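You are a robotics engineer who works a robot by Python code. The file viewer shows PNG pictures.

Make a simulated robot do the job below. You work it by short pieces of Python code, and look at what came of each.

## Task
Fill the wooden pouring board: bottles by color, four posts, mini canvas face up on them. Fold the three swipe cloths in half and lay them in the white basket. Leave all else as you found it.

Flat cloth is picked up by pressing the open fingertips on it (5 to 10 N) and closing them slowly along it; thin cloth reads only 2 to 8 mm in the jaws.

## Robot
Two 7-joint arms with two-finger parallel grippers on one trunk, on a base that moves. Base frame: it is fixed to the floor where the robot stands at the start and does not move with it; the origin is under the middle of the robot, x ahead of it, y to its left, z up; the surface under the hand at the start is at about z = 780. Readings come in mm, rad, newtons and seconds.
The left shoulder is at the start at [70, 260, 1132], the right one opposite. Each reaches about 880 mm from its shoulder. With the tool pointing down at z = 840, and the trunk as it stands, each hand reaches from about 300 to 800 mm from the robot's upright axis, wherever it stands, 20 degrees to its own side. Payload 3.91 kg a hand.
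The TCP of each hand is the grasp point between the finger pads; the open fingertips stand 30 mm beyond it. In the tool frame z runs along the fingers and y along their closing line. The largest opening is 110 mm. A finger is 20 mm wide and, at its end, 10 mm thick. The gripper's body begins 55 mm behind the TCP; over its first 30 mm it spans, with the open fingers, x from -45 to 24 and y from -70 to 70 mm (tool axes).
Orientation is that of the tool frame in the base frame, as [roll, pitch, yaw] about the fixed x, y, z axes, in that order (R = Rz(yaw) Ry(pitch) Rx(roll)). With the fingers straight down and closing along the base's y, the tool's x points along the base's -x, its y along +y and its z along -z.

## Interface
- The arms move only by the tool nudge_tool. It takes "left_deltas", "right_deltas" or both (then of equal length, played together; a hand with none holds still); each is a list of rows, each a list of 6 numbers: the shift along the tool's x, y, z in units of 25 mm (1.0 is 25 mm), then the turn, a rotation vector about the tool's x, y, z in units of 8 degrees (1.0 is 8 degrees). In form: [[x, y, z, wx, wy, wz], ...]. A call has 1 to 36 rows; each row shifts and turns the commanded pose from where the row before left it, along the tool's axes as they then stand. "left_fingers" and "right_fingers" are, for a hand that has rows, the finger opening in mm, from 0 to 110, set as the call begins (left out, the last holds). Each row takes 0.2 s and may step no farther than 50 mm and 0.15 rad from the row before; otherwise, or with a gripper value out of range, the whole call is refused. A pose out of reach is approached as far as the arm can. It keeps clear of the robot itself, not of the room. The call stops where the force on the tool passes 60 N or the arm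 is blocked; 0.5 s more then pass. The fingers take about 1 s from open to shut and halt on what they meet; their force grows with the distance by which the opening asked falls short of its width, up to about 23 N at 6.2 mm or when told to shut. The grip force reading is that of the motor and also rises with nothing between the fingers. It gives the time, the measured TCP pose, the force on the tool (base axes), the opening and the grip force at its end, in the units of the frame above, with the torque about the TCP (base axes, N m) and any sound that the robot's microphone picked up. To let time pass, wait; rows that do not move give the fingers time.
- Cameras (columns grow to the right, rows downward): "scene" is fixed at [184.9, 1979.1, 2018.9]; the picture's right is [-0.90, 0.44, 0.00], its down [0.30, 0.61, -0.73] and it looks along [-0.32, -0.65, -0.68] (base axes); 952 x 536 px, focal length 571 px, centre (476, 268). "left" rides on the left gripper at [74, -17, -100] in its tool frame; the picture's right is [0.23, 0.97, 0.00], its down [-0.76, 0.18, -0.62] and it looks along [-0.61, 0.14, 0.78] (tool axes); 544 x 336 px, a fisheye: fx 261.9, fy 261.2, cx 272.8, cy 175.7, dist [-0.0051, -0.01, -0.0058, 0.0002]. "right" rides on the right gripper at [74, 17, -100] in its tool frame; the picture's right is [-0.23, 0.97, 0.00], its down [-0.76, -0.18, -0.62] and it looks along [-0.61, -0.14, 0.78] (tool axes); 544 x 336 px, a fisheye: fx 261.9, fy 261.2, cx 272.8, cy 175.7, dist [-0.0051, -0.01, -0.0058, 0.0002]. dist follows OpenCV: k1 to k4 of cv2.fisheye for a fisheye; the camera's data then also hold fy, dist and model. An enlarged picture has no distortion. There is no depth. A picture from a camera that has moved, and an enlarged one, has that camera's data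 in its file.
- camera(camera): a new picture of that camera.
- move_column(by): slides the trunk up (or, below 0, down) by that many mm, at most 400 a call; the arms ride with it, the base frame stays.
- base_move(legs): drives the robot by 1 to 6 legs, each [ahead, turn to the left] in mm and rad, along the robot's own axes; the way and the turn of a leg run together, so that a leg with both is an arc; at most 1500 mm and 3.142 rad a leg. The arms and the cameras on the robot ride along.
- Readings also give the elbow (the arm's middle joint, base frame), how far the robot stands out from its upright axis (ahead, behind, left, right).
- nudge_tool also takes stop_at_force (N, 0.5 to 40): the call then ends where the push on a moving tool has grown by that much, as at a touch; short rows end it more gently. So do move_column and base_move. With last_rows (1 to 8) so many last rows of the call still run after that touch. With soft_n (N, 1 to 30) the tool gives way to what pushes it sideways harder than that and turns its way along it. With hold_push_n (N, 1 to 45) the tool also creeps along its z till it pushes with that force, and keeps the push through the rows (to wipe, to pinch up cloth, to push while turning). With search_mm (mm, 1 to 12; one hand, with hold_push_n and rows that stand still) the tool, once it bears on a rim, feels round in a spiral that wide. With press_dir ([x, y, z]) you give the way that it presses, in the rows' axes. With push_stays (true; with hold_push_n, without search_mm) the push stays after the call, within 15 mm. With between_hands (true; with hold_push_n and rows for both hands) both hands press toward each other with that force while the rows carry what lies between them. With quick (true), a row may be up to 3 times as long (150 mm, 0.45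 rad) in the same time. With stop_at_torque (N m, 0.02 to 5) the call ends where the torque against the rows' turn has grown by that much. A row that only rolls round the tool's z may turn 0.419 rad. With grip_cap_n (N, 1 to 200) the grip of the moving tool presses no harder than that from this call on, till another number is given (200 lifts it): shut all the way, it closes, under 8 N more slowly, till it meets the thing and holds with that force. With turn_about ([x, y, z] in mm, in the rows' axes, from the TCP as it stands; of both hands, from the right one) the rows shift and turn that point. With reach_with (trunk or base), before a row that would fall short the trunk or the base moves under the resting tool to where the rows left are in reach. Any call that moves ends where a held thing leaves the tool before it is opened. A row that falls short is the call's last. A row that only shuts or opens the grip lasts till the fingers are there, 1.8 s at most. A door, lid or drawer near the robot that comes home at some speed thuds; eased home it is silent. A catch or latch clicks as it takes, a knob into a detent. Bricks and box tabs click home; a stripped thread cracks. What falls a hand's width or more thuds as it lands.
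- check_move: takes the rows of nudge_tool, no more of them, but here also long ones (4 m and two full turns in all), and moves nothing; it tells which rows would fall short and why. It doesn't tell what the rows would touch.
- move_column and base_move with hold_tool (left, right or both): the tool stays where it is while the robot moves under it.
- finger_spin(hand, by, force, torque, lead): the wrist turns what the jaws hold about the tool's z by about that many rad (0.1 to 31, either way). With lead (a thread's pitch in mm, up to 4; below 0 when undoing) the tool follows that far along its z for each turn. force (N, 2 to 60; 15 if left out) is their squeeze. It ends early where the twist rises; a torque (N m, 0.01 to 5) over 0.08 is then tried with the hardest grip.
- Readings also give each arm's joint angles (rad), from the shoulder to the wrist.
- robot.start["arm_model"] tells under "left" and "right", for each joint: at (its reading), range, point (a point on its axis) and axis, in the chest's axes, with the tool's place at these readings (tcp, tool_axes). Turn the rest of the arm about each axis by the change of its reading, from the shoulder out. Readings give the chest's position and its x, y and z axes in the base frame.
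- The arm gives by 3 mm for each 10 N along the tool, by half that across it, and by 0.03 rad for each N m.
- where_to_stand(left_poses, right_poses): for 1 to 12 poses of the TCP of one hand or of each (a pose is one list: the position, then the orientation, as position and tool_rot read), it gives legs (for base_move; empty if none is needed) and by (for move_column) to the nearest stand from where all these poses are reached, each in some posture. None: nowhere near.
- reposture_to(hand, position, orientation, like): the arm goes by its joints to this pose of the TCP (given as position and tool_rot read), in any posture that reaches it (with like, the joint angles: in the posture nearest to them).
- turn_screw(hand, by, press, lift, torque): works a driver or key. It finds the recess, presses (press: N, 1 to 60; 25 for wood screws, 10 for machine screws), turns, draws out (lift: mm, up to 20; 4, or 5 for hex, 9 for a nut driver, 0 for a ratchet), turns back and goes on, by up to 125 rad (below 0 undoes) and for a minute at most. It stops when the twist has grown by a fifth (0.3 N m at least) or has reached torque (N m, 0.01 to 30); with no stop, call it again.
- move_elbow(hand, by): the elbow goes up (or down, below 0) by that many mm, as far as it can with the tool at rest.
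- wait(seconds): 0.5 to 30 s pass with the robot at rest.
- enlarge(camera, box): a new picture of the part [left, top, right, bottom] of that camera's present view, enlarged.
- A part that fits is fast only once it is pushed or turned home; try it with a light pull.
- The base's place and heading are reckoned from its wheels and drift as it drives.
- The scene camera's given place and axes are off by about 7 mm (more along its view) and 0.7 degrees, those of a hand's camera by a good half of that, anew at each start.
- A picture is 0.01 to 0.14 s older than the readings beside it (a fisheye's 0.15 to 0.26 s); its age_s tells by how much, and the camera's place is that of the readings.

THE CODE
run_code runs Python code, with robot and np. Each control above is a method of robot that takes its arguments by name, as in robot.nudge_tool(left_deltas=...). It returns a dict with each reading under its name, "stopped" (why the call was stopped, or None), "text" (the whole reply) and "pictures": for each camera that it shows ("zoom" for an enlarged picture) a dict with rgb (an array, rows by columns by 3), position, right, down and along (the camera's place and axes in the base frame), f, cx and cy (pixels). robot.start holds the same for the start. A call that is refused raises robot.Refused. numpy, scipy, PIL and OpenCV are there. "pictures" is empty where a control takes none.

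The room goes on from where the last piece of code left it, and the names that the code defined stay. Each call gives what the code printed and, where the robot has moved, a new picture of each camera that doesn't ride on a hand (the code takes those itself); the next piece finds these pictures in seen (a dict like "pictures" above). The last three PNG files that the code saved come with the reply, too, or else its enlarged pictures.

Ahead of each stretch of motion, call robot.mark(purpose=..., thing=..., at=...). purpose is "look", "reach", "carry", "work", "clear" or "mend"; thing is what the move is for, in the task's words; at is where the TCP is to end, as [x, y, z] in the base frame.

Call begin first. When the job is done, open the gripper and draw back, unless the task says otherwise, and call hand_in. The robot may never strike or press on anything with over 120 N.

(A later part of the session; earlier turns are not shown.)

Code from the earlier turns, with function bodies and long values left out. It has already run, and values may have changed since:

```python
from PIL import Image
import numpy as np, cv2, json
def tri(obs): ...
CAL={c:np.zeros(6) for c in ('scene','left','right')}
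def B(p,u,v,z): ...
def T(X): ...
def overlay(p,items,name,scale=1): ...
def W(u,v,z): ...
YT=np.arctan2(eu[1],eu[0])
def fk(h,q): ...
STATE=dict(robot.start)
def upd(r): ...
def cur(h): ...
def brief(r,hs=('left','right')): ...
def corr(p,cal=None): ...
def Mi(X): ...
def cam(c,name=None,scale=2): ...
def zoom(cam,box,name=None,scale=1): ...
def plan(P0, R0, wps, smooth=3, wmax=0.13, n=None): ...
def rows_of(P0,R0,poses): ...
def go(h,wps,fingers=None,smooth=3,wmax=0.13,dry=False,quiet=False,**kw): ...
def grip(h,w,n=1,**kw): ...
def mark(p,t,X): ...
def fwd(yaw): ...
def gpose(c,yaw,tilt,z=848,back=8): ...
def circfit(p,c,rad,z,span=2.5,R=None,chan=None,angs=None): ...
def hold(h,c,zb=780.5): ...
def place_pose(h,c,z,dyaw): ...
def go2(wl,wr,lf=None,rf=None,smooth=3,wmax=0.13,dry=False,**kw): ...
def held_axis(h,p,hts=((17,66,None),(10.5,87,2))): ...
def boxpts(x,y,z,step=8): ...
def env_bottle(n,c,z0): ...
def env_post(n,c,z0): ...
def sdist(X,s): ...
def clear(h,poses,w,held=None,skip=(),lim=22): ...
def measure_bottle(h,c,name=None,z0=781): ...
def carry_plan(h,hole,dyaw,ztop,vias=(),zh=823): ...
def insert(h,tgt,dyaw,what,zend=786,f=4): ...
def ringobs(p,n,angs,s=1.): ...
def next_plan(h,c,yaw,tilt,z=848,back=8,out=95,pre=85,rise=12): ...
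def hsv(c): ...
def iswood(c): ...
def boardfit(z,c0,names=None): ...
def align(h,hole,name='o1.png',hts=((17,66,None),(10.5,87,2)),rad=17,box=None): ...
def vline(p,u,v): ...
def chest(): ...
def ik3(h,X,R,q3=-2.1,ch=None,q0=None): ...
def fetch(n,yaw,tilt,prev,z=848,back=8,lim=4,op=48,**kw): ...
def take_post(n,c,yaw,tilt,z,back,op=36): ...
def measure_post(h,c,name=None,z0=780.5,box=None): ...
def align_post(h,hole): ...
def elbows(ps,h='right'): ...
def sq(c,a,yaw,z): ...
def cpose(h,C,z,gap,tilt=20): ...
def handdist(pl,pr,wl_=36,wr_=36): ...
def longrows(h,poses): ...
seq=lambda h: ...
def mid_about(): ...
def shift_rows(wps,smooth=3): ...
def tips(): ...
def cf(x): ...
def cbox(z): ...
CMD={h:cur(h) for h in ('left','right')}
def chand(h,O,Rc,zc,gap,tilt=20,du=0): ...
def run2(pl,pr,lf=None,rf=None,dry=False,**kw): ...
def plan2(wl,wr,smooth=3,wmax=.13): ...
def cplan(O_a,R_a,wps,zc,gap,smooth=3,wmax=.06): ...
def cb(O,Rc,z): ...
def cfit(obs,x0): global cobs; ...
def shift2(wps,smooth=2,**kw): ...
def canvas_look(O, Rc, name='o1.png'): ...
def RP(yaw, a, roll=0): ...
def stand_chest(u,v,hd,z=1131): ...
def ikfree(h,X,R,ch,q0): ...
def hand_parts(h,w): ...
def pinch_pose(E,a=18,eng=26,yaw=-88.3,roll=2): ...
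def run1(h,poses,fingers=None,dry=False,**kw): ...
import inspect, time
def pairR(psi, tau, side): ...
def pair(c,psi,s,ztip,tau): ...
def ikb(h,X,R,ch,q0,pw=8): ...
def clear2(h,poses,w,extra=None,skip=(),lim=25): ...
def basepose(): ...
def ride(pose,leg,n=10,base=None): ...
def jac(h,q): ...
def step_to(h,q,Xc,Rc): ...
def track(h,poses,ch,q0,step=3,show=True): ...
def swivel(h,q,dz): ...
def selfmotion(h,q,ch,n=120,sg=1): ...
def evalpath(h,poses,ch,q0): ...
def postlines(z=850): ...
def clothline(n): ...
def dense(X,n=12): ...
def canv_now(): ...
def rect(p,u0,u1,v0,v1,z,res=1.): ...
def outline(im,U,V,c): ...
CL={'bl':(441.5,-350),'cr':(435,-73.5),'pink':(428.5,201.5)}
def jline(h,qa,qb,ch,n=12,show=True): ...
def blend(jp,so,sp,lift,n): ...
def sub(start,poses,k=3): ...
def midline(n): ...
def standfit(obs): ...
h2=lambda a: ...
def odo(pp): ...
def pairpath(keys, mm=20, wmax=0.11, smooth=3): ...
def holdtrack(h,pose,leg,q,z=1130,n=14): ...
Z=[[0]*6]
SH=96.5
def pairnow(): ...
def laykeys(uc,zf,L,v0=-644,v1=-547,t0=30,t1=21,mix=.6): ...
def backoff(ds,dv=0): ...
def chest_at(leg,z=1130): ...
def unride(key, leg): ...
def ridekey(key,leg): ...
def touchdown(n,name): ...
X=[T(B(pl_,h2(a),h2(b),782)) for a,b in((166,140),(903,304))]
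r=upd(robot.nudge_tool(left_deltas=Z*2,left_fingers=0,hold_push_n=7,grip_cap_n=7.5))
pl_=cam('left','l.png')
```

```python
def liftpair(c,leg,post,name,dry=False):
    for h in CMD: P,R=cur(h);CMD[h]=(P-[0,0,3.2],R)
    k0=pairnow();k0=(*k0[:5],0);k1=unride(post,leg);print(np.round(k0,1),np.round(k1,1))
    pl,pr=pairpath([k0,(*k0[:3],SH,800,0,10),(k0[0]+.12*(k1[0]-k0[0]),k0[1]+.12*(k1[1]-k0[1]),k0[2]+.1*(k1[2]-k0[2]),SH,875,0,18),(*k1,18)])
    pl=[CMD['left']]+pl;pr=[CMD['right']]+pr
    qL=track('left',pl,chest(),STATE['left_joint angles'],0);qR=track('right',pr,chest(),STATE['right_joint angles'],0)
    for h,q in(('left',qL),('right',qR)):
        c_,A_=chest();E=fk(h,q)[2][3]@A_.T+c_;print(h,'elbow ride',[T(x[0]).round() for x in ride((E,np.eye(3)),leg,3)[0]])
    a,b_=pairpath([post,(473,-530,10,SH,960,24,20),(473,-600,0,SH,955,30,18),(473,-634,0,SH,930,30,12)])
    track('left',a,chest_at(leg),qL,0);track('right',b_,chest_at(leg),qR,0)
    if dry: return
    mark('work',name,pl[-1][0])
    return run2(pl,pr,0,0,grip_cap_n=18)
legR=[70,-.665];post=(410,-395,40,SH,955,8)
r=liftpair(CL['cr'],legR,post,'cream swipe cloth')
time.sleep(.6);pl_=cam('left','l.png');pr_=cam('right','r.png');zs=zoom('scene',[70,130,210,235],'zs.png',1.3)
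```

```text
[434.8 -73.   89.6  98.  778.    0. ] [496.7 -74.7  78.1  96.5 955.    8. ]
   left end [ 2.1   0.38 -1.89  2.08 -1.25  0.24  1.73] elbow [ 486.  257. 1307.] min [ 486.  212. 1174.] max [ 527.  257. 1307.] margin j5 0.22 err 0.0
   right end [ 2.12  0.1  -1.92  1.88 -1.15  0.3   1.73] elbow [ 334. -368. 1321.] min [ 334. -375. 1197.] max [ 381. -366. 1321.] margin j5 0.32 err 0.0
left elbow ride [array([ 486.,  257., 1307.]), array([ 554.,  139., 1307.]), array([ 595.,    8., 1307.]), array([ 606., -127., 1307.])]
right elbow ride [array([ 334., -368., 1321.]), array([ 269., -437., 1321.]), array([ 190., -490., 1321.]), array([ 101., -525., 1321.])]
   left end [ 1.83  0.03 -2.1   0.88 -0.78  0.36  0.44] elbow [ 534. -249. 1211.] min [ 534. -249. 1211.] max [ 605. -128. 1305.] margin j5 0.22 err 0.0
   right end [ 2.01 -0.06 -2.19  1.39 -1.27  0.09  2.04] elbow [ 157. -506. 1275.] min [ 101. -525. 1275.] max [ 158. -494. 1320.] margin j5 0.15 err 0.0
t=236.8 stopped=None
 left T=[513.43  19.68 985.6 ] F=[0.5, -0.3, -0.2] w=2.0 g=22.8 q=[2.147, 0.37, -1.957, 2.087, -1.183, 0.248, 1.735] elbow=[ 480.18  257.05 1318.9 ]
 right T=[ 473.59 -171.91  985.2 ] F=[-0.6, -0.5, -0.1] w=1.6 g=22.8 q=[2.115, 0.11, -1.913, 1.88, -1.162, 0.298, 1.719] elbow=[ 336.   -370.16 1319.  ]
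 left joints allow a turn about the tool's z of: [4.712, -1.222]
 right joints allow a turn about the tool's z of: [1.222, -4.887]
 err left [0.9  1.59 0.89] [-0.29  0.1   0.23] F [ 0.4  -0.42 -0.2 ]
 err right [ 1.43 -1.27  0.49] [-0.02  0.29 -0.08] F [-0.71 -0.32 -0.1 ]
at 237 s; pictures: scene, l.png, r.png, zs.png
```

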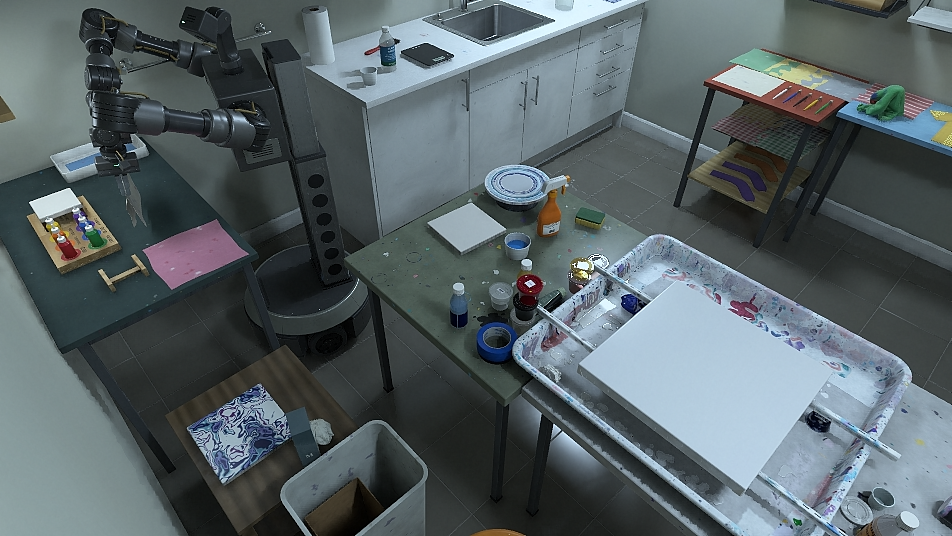

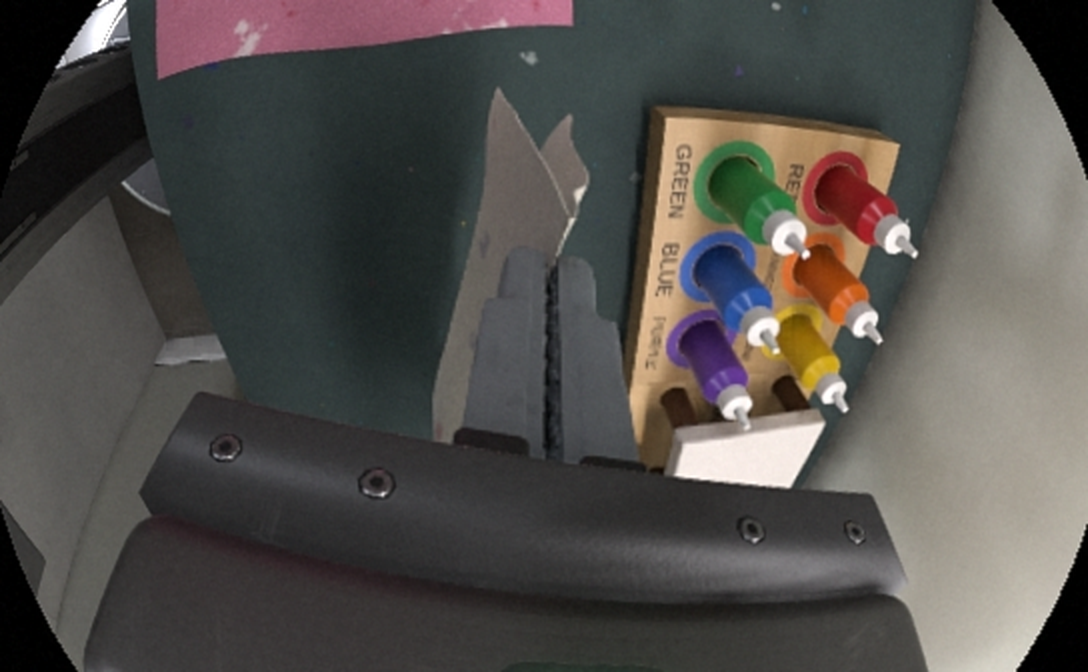

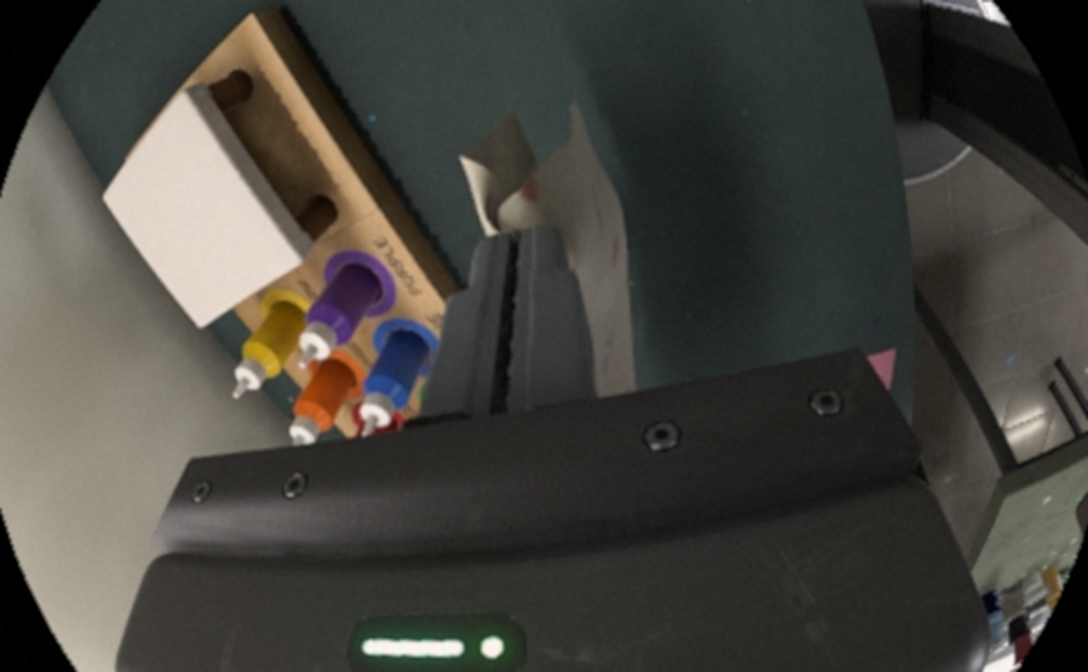

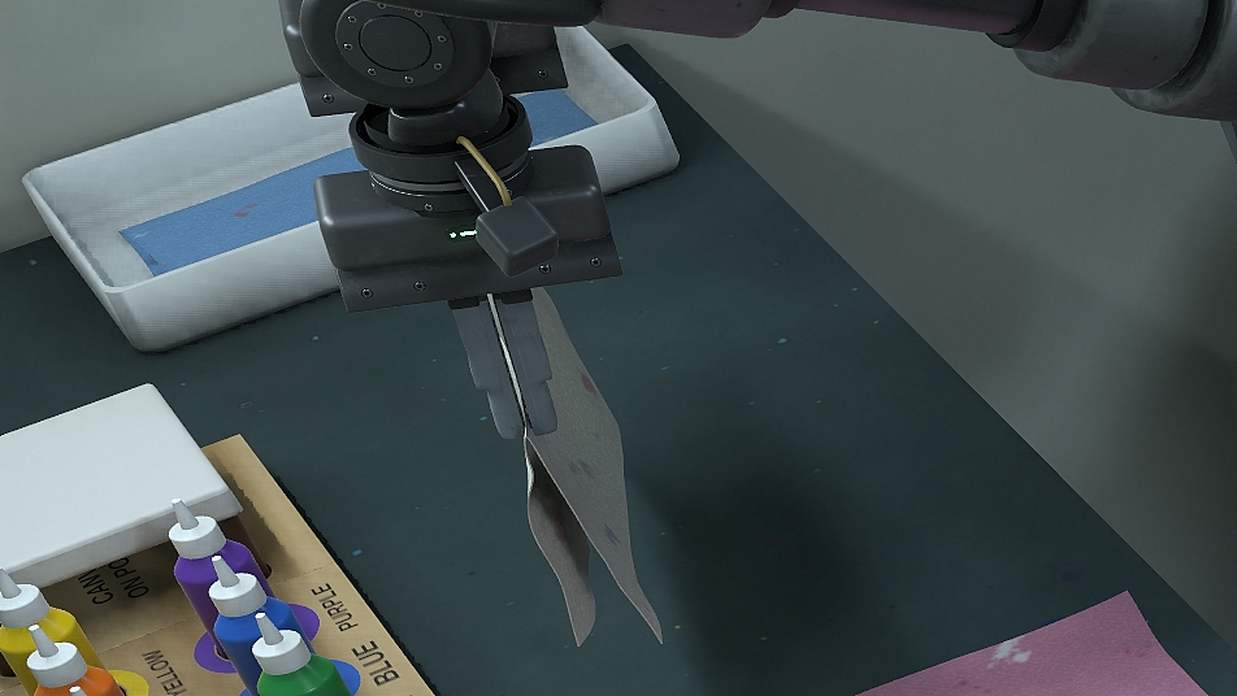

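```python
time.sleep(1.5);pl_=cam('left');zl=zoom('left',[200,30,340,170],'zl.png',1.5);zr=zoom('right',[195,35,335,175],'zr.png',1.5);zs=zoom('scene',[85,150,190,232],'zs.png',1.3)
```

```text
at 237 s; pictures: zl.png, zr.png, zs.png
```

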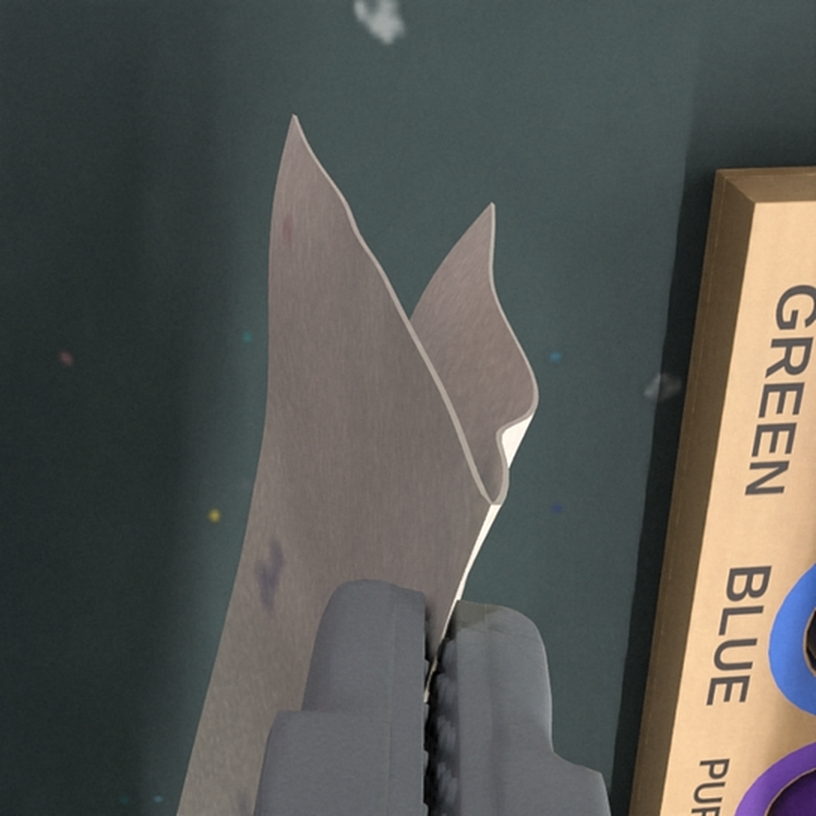

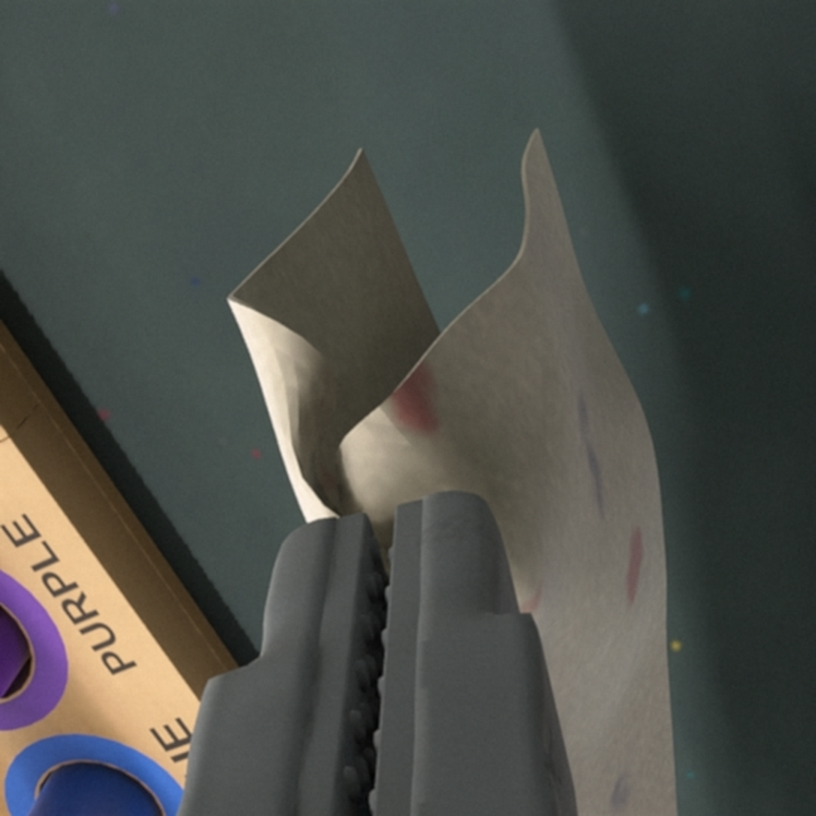

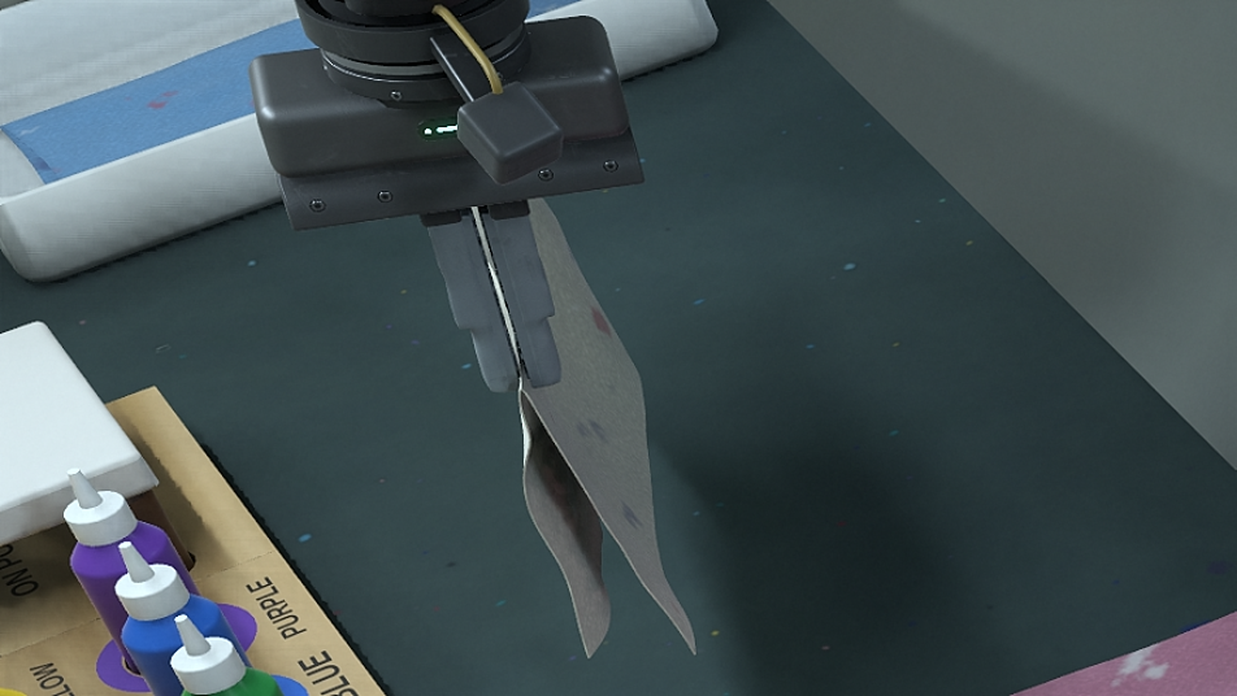

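```python
for a,b in (((294,115),(695,654)),((492,204),(588,657))):
    X,e=tri([(corr(zl),a[0]/1.5,a[1]/1.5),(corr(zs),b[0]/1.3,b[1]/1.3)]);print(T(X).round(1),e)
mark('carry','cream swipe cloth',ride(cur('left'),legR,1)[0][-1][0])
r=upd(robot.base_move(legs=[legR]));brief(r);b,hd=basepose();print(T(b),np.degrees(hd-YT))
CAL['s5']=CAL['s3'].copy();STAND='s5'
for h in CMD: CMD[h]=cur(h)
time.sleep(.5);pl_=cam('left');pr_=cam('right')
RIM=dense(np.array([W(u,v,825) for u,v in((327,-666),(628,-666),(628,-497),(327,-497),(327,-666))]))
BOARD=dense(np.array([W(u,v,810.7) for u,v in((611,-331),(790,-327),(782,38),(603,34),(611,-331))]))
overlay(pl_,[RIM]+postlines(810.7),'l.png',2);overlay(pr_,[RIM],'r.png',2)
```

```text
[509.8  55.  842. ] [0.2, 0.2]
[542.1  43.6 850.6] [0.5, 0.5]
t=239.7 stopped=None
 left T=[ 487.48 -320.38  985.4 ] F=[0.2, -0.3, -0.4] w=2.0 g=22.8 q=[2.145, 0.374, -1.955, 2.089, -1.182, 0.246, 1.726] elbow=[ 604.2  -110.91 1318.  ]
 right T=[ 340.44 -449.15  985.4 ] F=[-0.6, 0.2, 0.0] w=1.6 g=22.8 q=[2.114, 0.108, -1.911, 1.88, -1.162, 0.298, 1.721] elbow=[ 110.95 -525.11 1319.  ]
[ 77.59 -41.11   0.  ] -51.67665109120833
at 240 s; pictures: scene, l.png, r.png
```

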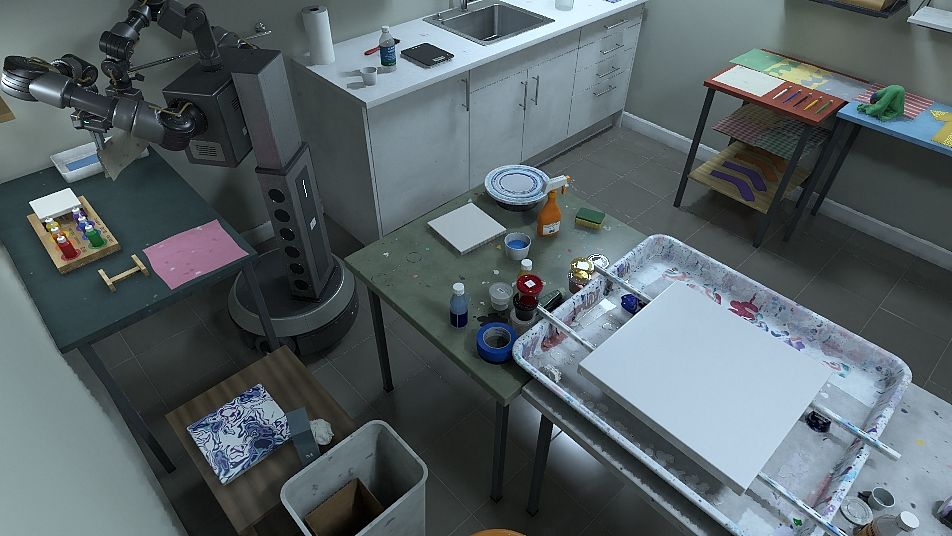

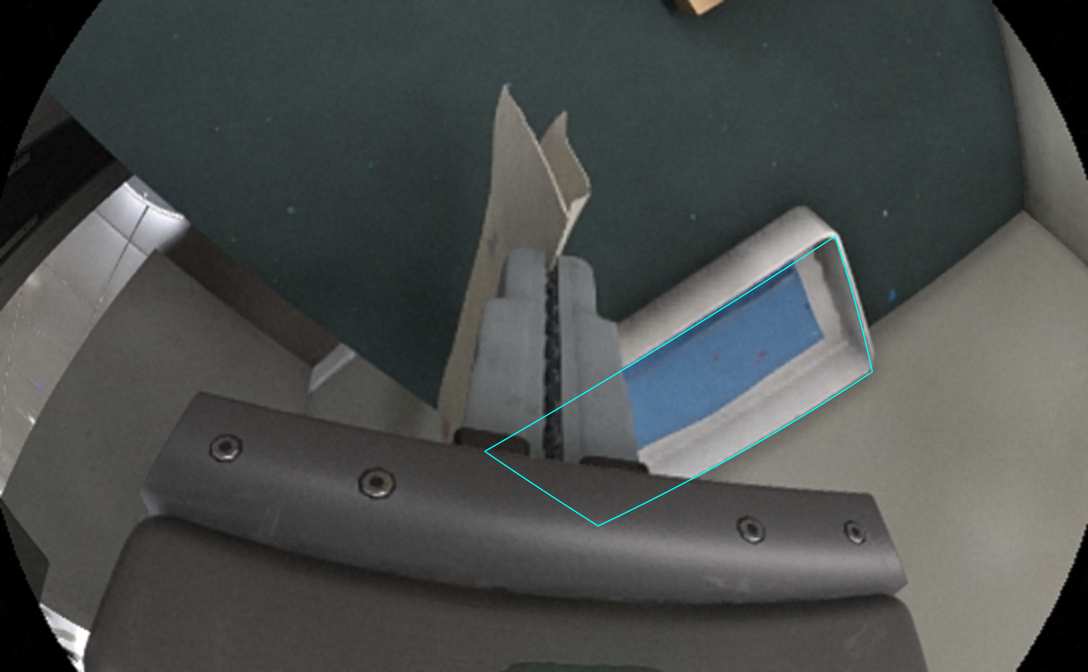

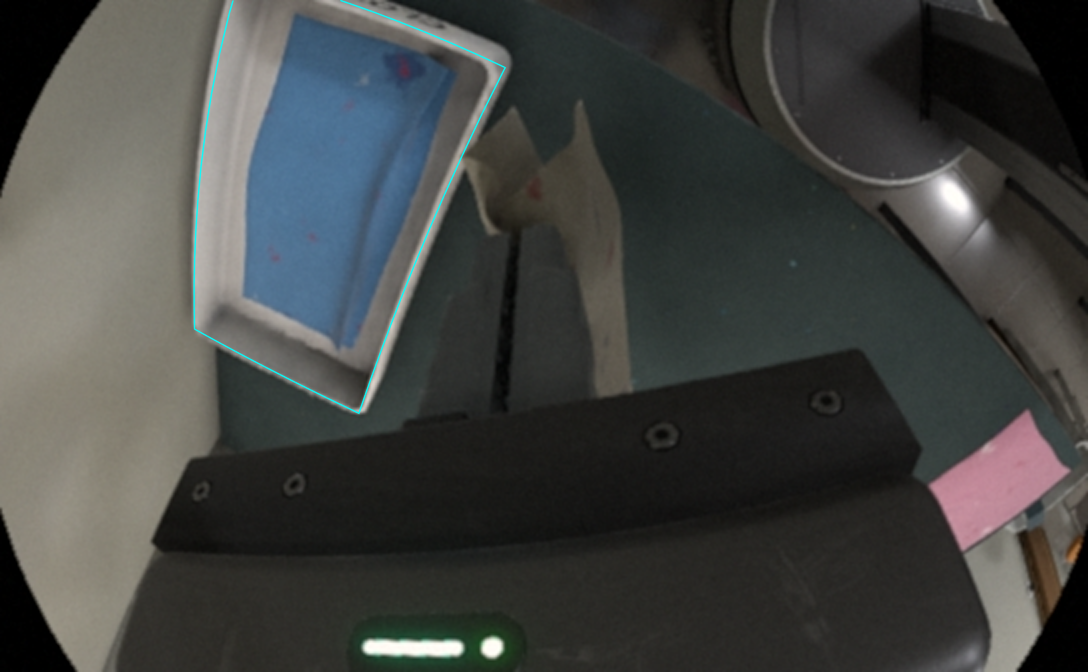

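```python
zr=zoom('right',[90,0,270,210],'zr.png',1.8)
im,U,V=rect(zr,320,640,-675,-485,793,.33);Image.fromarray(im).save('rect.png')
```

```text
at 241 s; pictures: zr.png, rect.png
```

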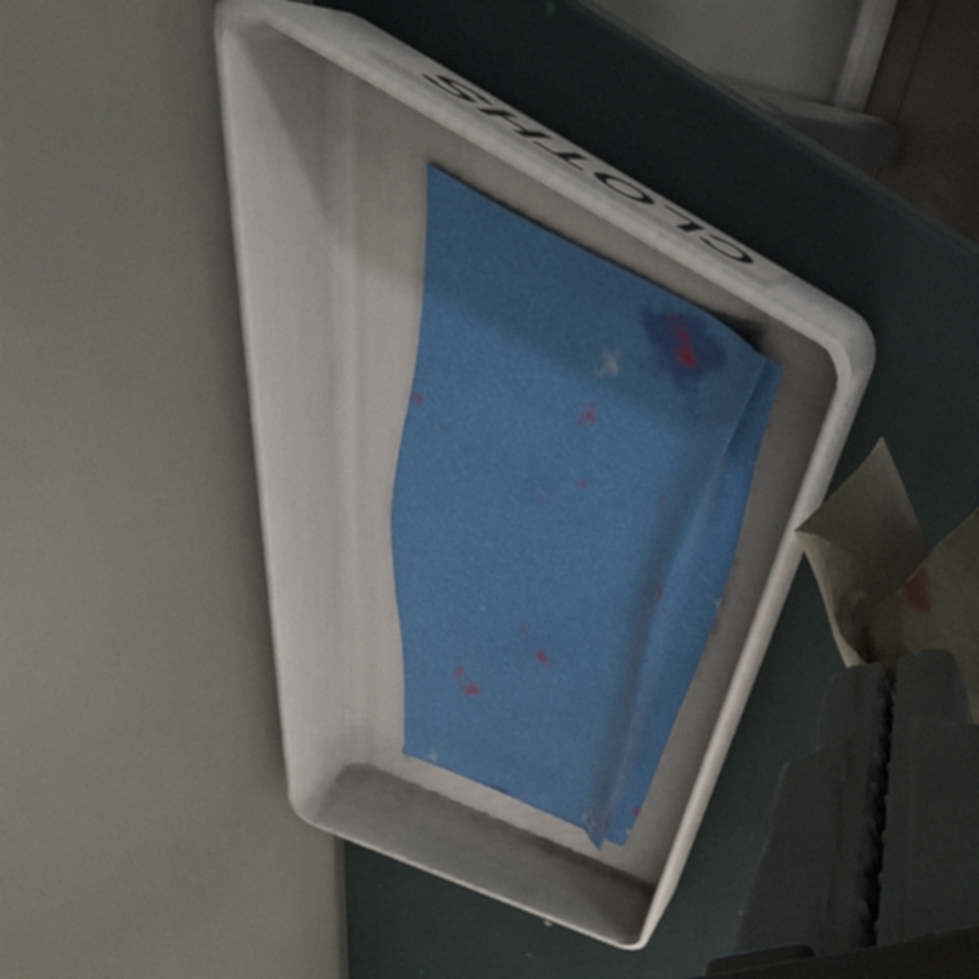

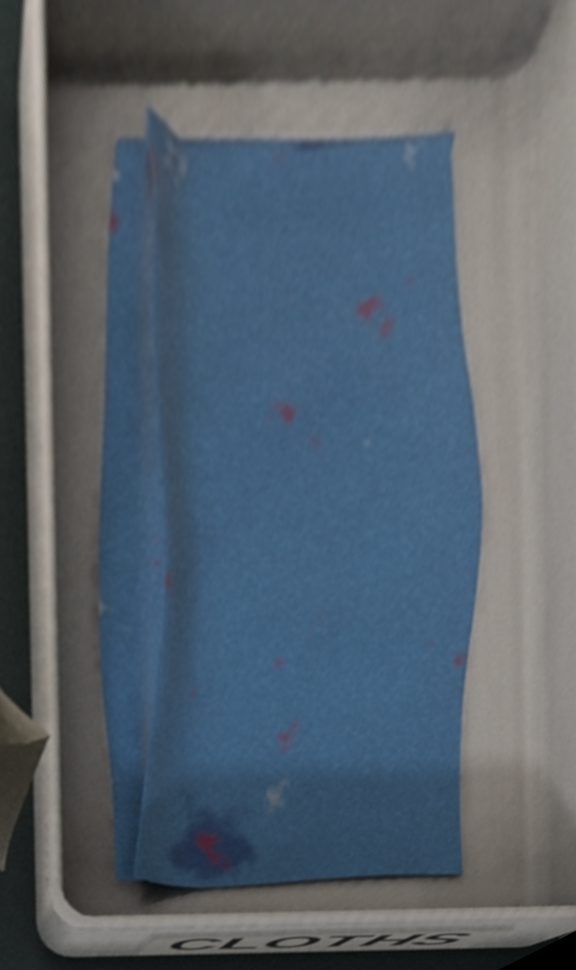

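```python
k0=pairnow();print(np.round(k0,1))
pl,pr=pairpath([k0,(473,-530,10,SH,962,24,20),(473,-596,0,SH,958,30,18),(473,-622,0,SH,932,30,12)])
track('left',pl,chest(),STATE['left_joint angles'],0);track('right',pr,chest(),STATE['right_joint angles'],0)
clear2('left',pl,4,lim=45);clear2('right',pr,4,lim=45)
mark('carry','cream swipe cloth',odo(pair((473,-546),0,SH,803,21))['left'][0])
r=run2(pl,pr)
time.sleep(.9);pl_=cam('left');pr_=cam('right')
overlay(pl_,[RIM],'l.png',2);overlay(pr_,[RIM],'r.png',2);zs=zoom('scene',[35,90,175,195],'zs.png',1.3)
```

```text
[ 417.5 -388.4   40.9   97.6  955.7    7.9]
   left end [ 1.86  0.03 -2.14  0.96 -0.73  0.35  0.5 ] elbow [ 542. -233. 1222.] min [ 542. -233. 1222.] max [ 602. -114. 1319.] margin j5 0.28 err 0.0
   right end [ 2.02 -0.03 -2.16  1.45 -1.29  0.06  2.08] elbow [ 162. -507. 1279.] min [ 110. -525. 1279.] max [ 162. -497. 1319.] margin j5 0.13 err 0.0
 clear left {('finger', 'sidewall'): (43.6, 19)}
 clear right {('finger', 'sidewall'): (43.6, 19)}
t=246.4 stopped=None
 left T=[ 569.04 -606.9   957.7 ] F=[0.0, -0.6, -0.2] w=2.0 g=22.9 q=[1.848, 0.033, -2.115, 0.949, -0.75, 0.339, 0.483] elbow=[ 541.46 -233.68 1220.  ]
 right T=[ 376.96 -607.36  957.4 ] F=[-0.2, 0.3, -0.1] w=1.6 g=23.1 q=[2.037, -0.044, -2.201, 1.461, -1.257, 0.087, 2.093] elbow=[ 162.38 -503.97 1285.  ]
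 left joints allow a turn about the tool's z of: [3.84, -5.76]
 right joints allow a turn about the tool's z of: [0.873, -5.236]
 err left [-0.47 -1.09 -0.28] [ 0.03 -0.11 -0.04] F [-0.16 -0.58 -0.2 ]
 err right [ 0.45 -0.64 -0.58] [0.17 0.05 0.05] F [-0.11  0.34 -0.1 ]
at 247 s; pictures: scene, l.png, r.png, zs.png
```

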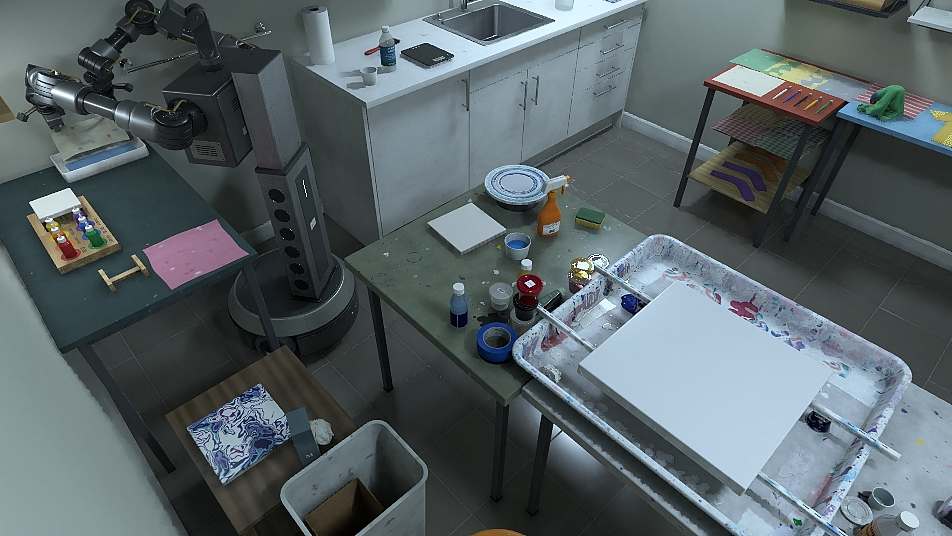

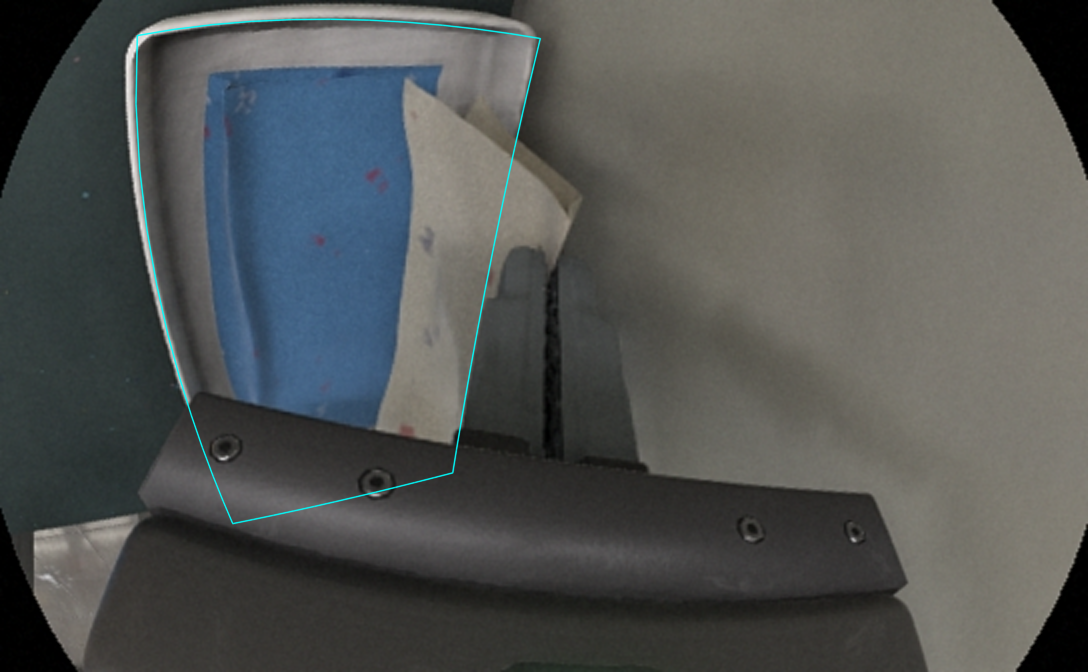

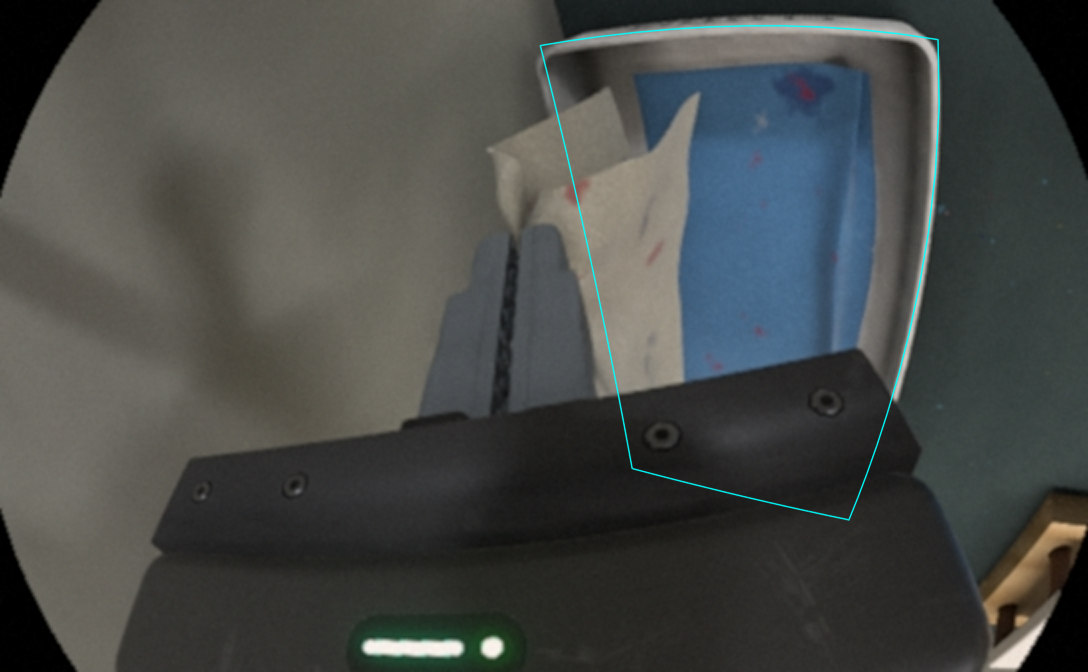

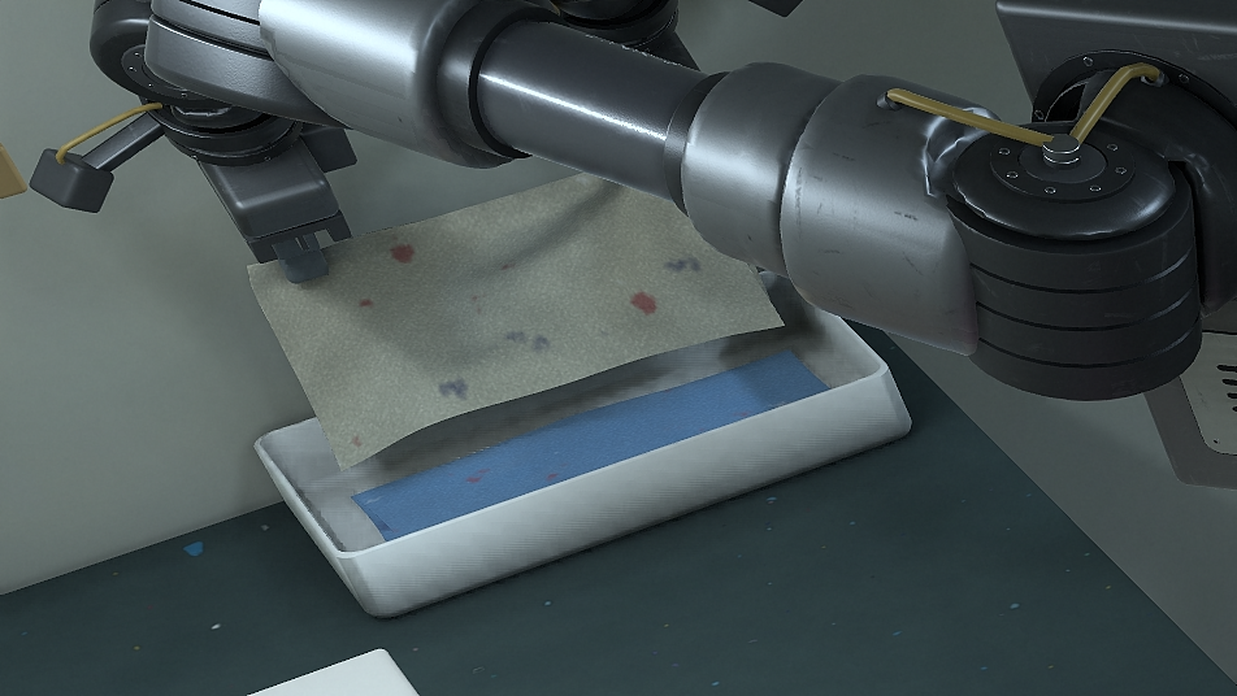

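```python
for p,a,b in ((pl_,(405,78),(342,471)),(pr_,(700,91),(784,325))):
    X,e=tri([(corr(p),h2(a[0]),h2(a[1])),(corr(zs),b[0]/1.3,b[1]/1.3)]);print(T(X).round(1),e)
for z in (815,825): print(z,T(B(pl_,h2(479),h2(97),z)).round(),T(B(pr_,h2(609),h2(87),z)).round())
print(np.round(pairnow(),1))
```

```text
[ 601.9 -610.6  816.4] [0.3, 0.3]
[ 355.3 -595.9  825.5] [0.8, 0.8]
815 [ 595. -648.  815.] [ 353. -641.  815.]
825 [ 597. -643.  825.] [ 351. -637.  825.]
[ 473.  -622.     0.    96.5  932.    30. ]
at 247 s; pictures: none, as the robot has not moved
```

```python
def laykeys(uc,z0,z1,v0,v1,t0=33,t1=21,mix=.65):
    ks=[]
    for f in np.linspace(0,1,9):
        th=f*np.pi/2;s=mix*np.sin(th)+(1-mix)*f;cc=mix*np.cos(th)+(1-mix)*(1-f)
        ks.append((uc,v0+(v1-v0)*s,0,SH,z1+(z0-z1)*cc,t0+(t1-t0)*f*f,10))
    return ks
k0=pairnow()
pl,pr=pairpath([k0,(474,-630,0,SH,920,31,7),(474.5,-656,0,SH,916,33,8),(474.5,-656,0,SH,911,33,3)]+laykeys(474.5,904,804,-655,-539),smooth=2)
track('left',pl,chest(),STATE['left_joint angles'],0);track('right',pr,chest(),STATE['right_joint angles'],0)
clear2('left',pl,4,lim=25);clear2('right',pr,4,lim=25);clear2('right',pr[-1:]*2,17,lim=25);run2(pl,pr,dry=True)
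mark('carry','cream swipe cloth',pl[-1][0])
r=run2(pl,pr)
time.sleep(.6);pl_=cam('left','l.png');pr_=cam('right','r.png');zs=zoom('scene',[35,100,175,205],'zs.png',1.3)
```

```text
left end [ 1.72  0.15 -2.16  1.2  -0.74  0.17  0.51] elbow [ 582. -212. 1171.] min [ 521. -256. 1171.] max [ 590. -202. 1217.] margin j2 0.35 err 0.0
   right end [ 1.82 -0.1  -2.19  1.52 -1.18 -0.01  2.27] elbow [ 193. -508. 1205.] min [ 164. -510. 1205.] max [ 194. -498. 1283.] margin j5 0.21 err 0.0
 clear left {('finger', 'sidewall'): (9.9, 6), ('body', 'sidewall'): (19.2, 6), ('finger', 'basket'): (10.8, 24), ('finger', 'table'): (18.7, 24)}
 clear right {('finger', 'sidewall'): (9.9, 6), ('body', 'sidewall'): (19.2, 6), ('finger', 'basket'): (10.8, 24), ('finger', 'table'): (18.7, 24)}
 clear right {('finger', 'table'): (16.4, 1), ('finger', 'basket'): (4.6, 0)}
25 every row is in reach
t=252.2 stopped=None
 left T=[ 570.07 -527.95  832.7 ] F=[-0.2, -0.2, -0.3] w=2.0 g=23.1 q=[1.724, 0.143, -2.171, 1.196, -0.742, 0.178, 0.515] elbow=[ 580.26 -213.22 1172.  ]
 right T=[ 377.99 -528.83  832.2 ] F=[-0.2, -0.1, 0.2] w=1.6 g=23.1 q=[1.819, -0.101, -2.19, 1.52, -1.176, -0.003, 2.265] elbow=[ 193.59 -507.35 1206.  ]
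 left joints allow a turn about the tool's z of: [3.665, -3.142]
 right joints allow a turn about the tool's z of: [0.873, -5.411]
 err left [-0.56 -0.9   0.69] [ 0.25 -0.05 -0.04] F [-0.25 -0.14 -0.3 ]
 err right [ 0.35 -0.87  0.19] [ 0.03 -0.11 -0.12] F [-0.22 -0.04  0.2 ]
at 252 s; pictures: scene, l.png, r.png, zs.png
```

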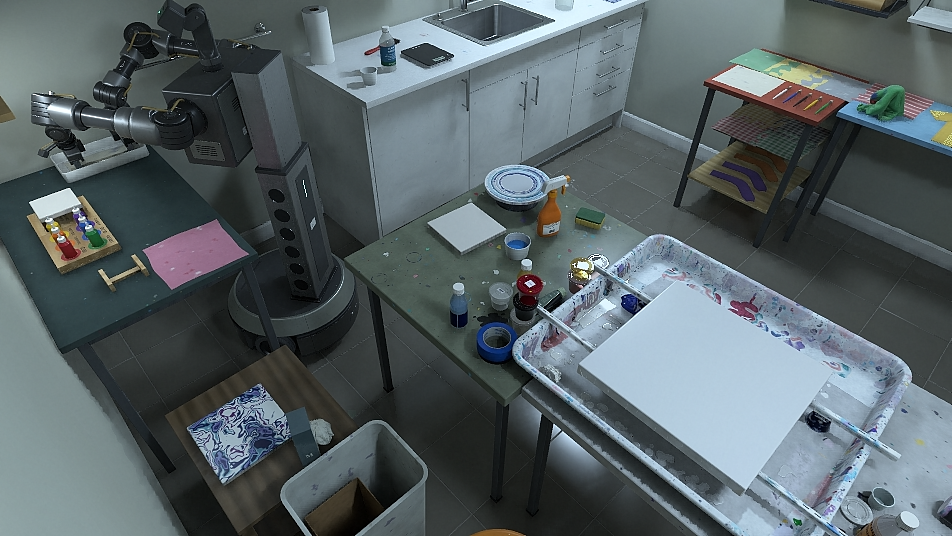

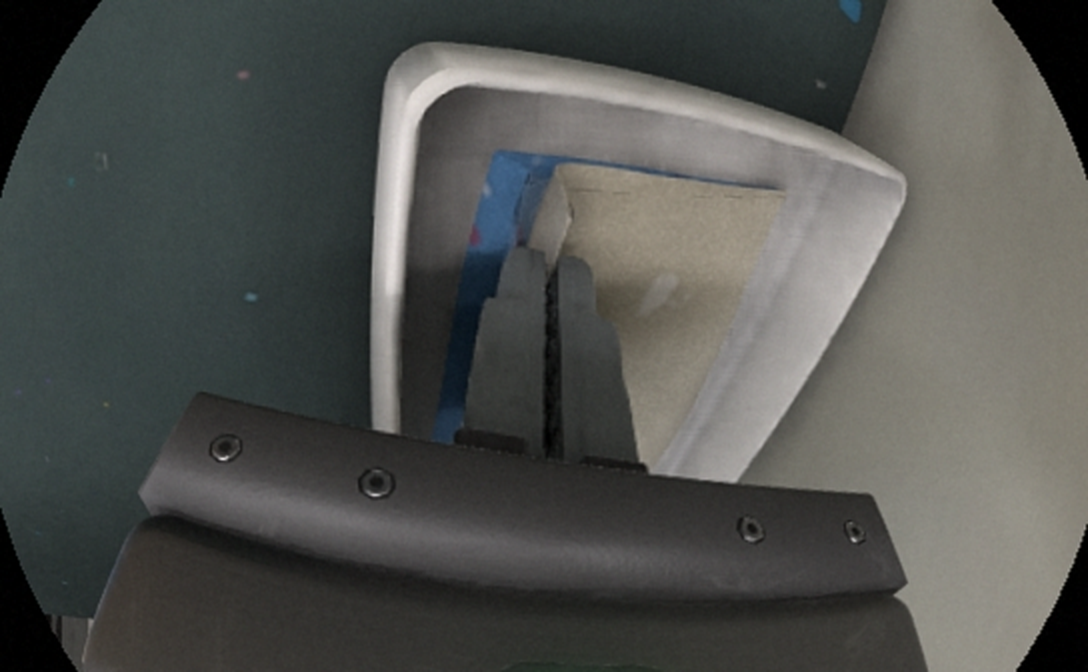

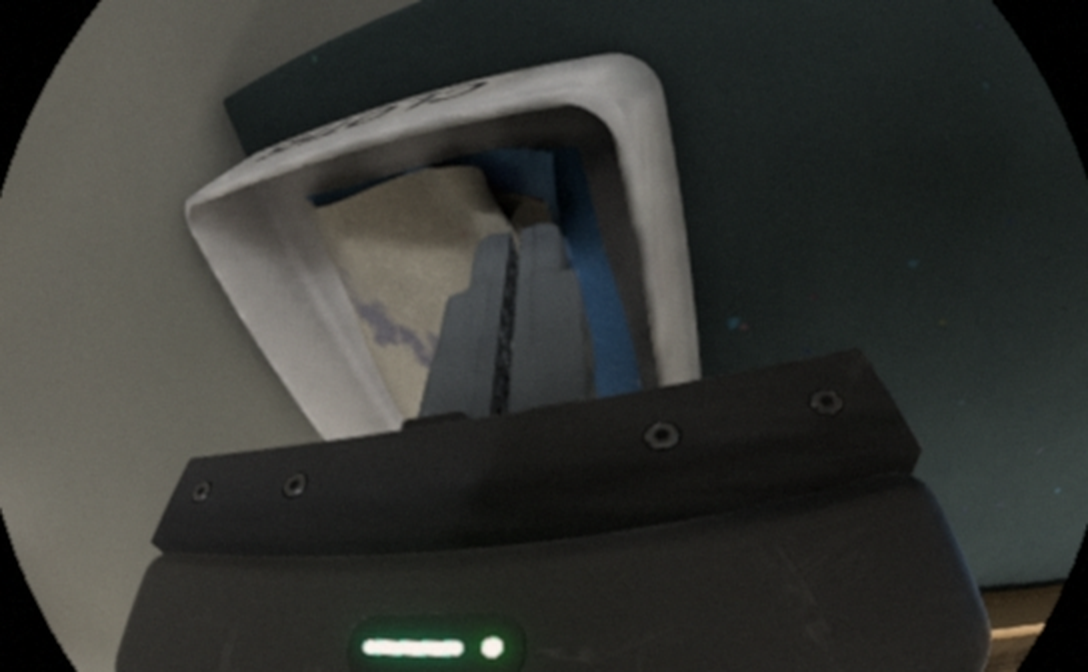

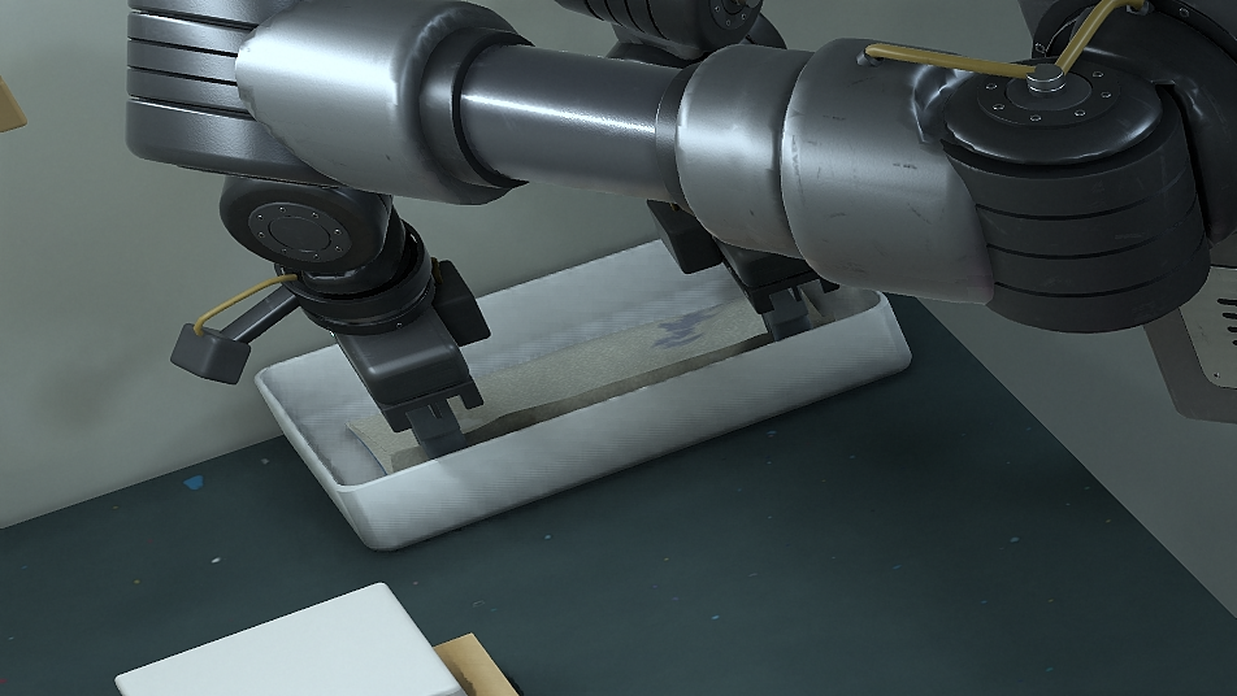

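```python
def bright(p,name,scale=1.6,g=.7):
    a=np.asarray(p['rgb']).astype(float);a=(a/np.percentile(a,99.5)).clip(0,1)**g*255
    Image.fromarray(a.astype(np.uint8)).resize((int(a.shape[1]*scale),int(a.shape[0]*scale)),Image.LANCZOS).save(name)
zr=zoom('right',[145,45,305,205]);bright(zr,'zr.png');zl=zoom('left',[240,55,410,225]);bright(zl,'zl.png')
```

```text
at 252 s; pictures: zr.png, zl.png
```

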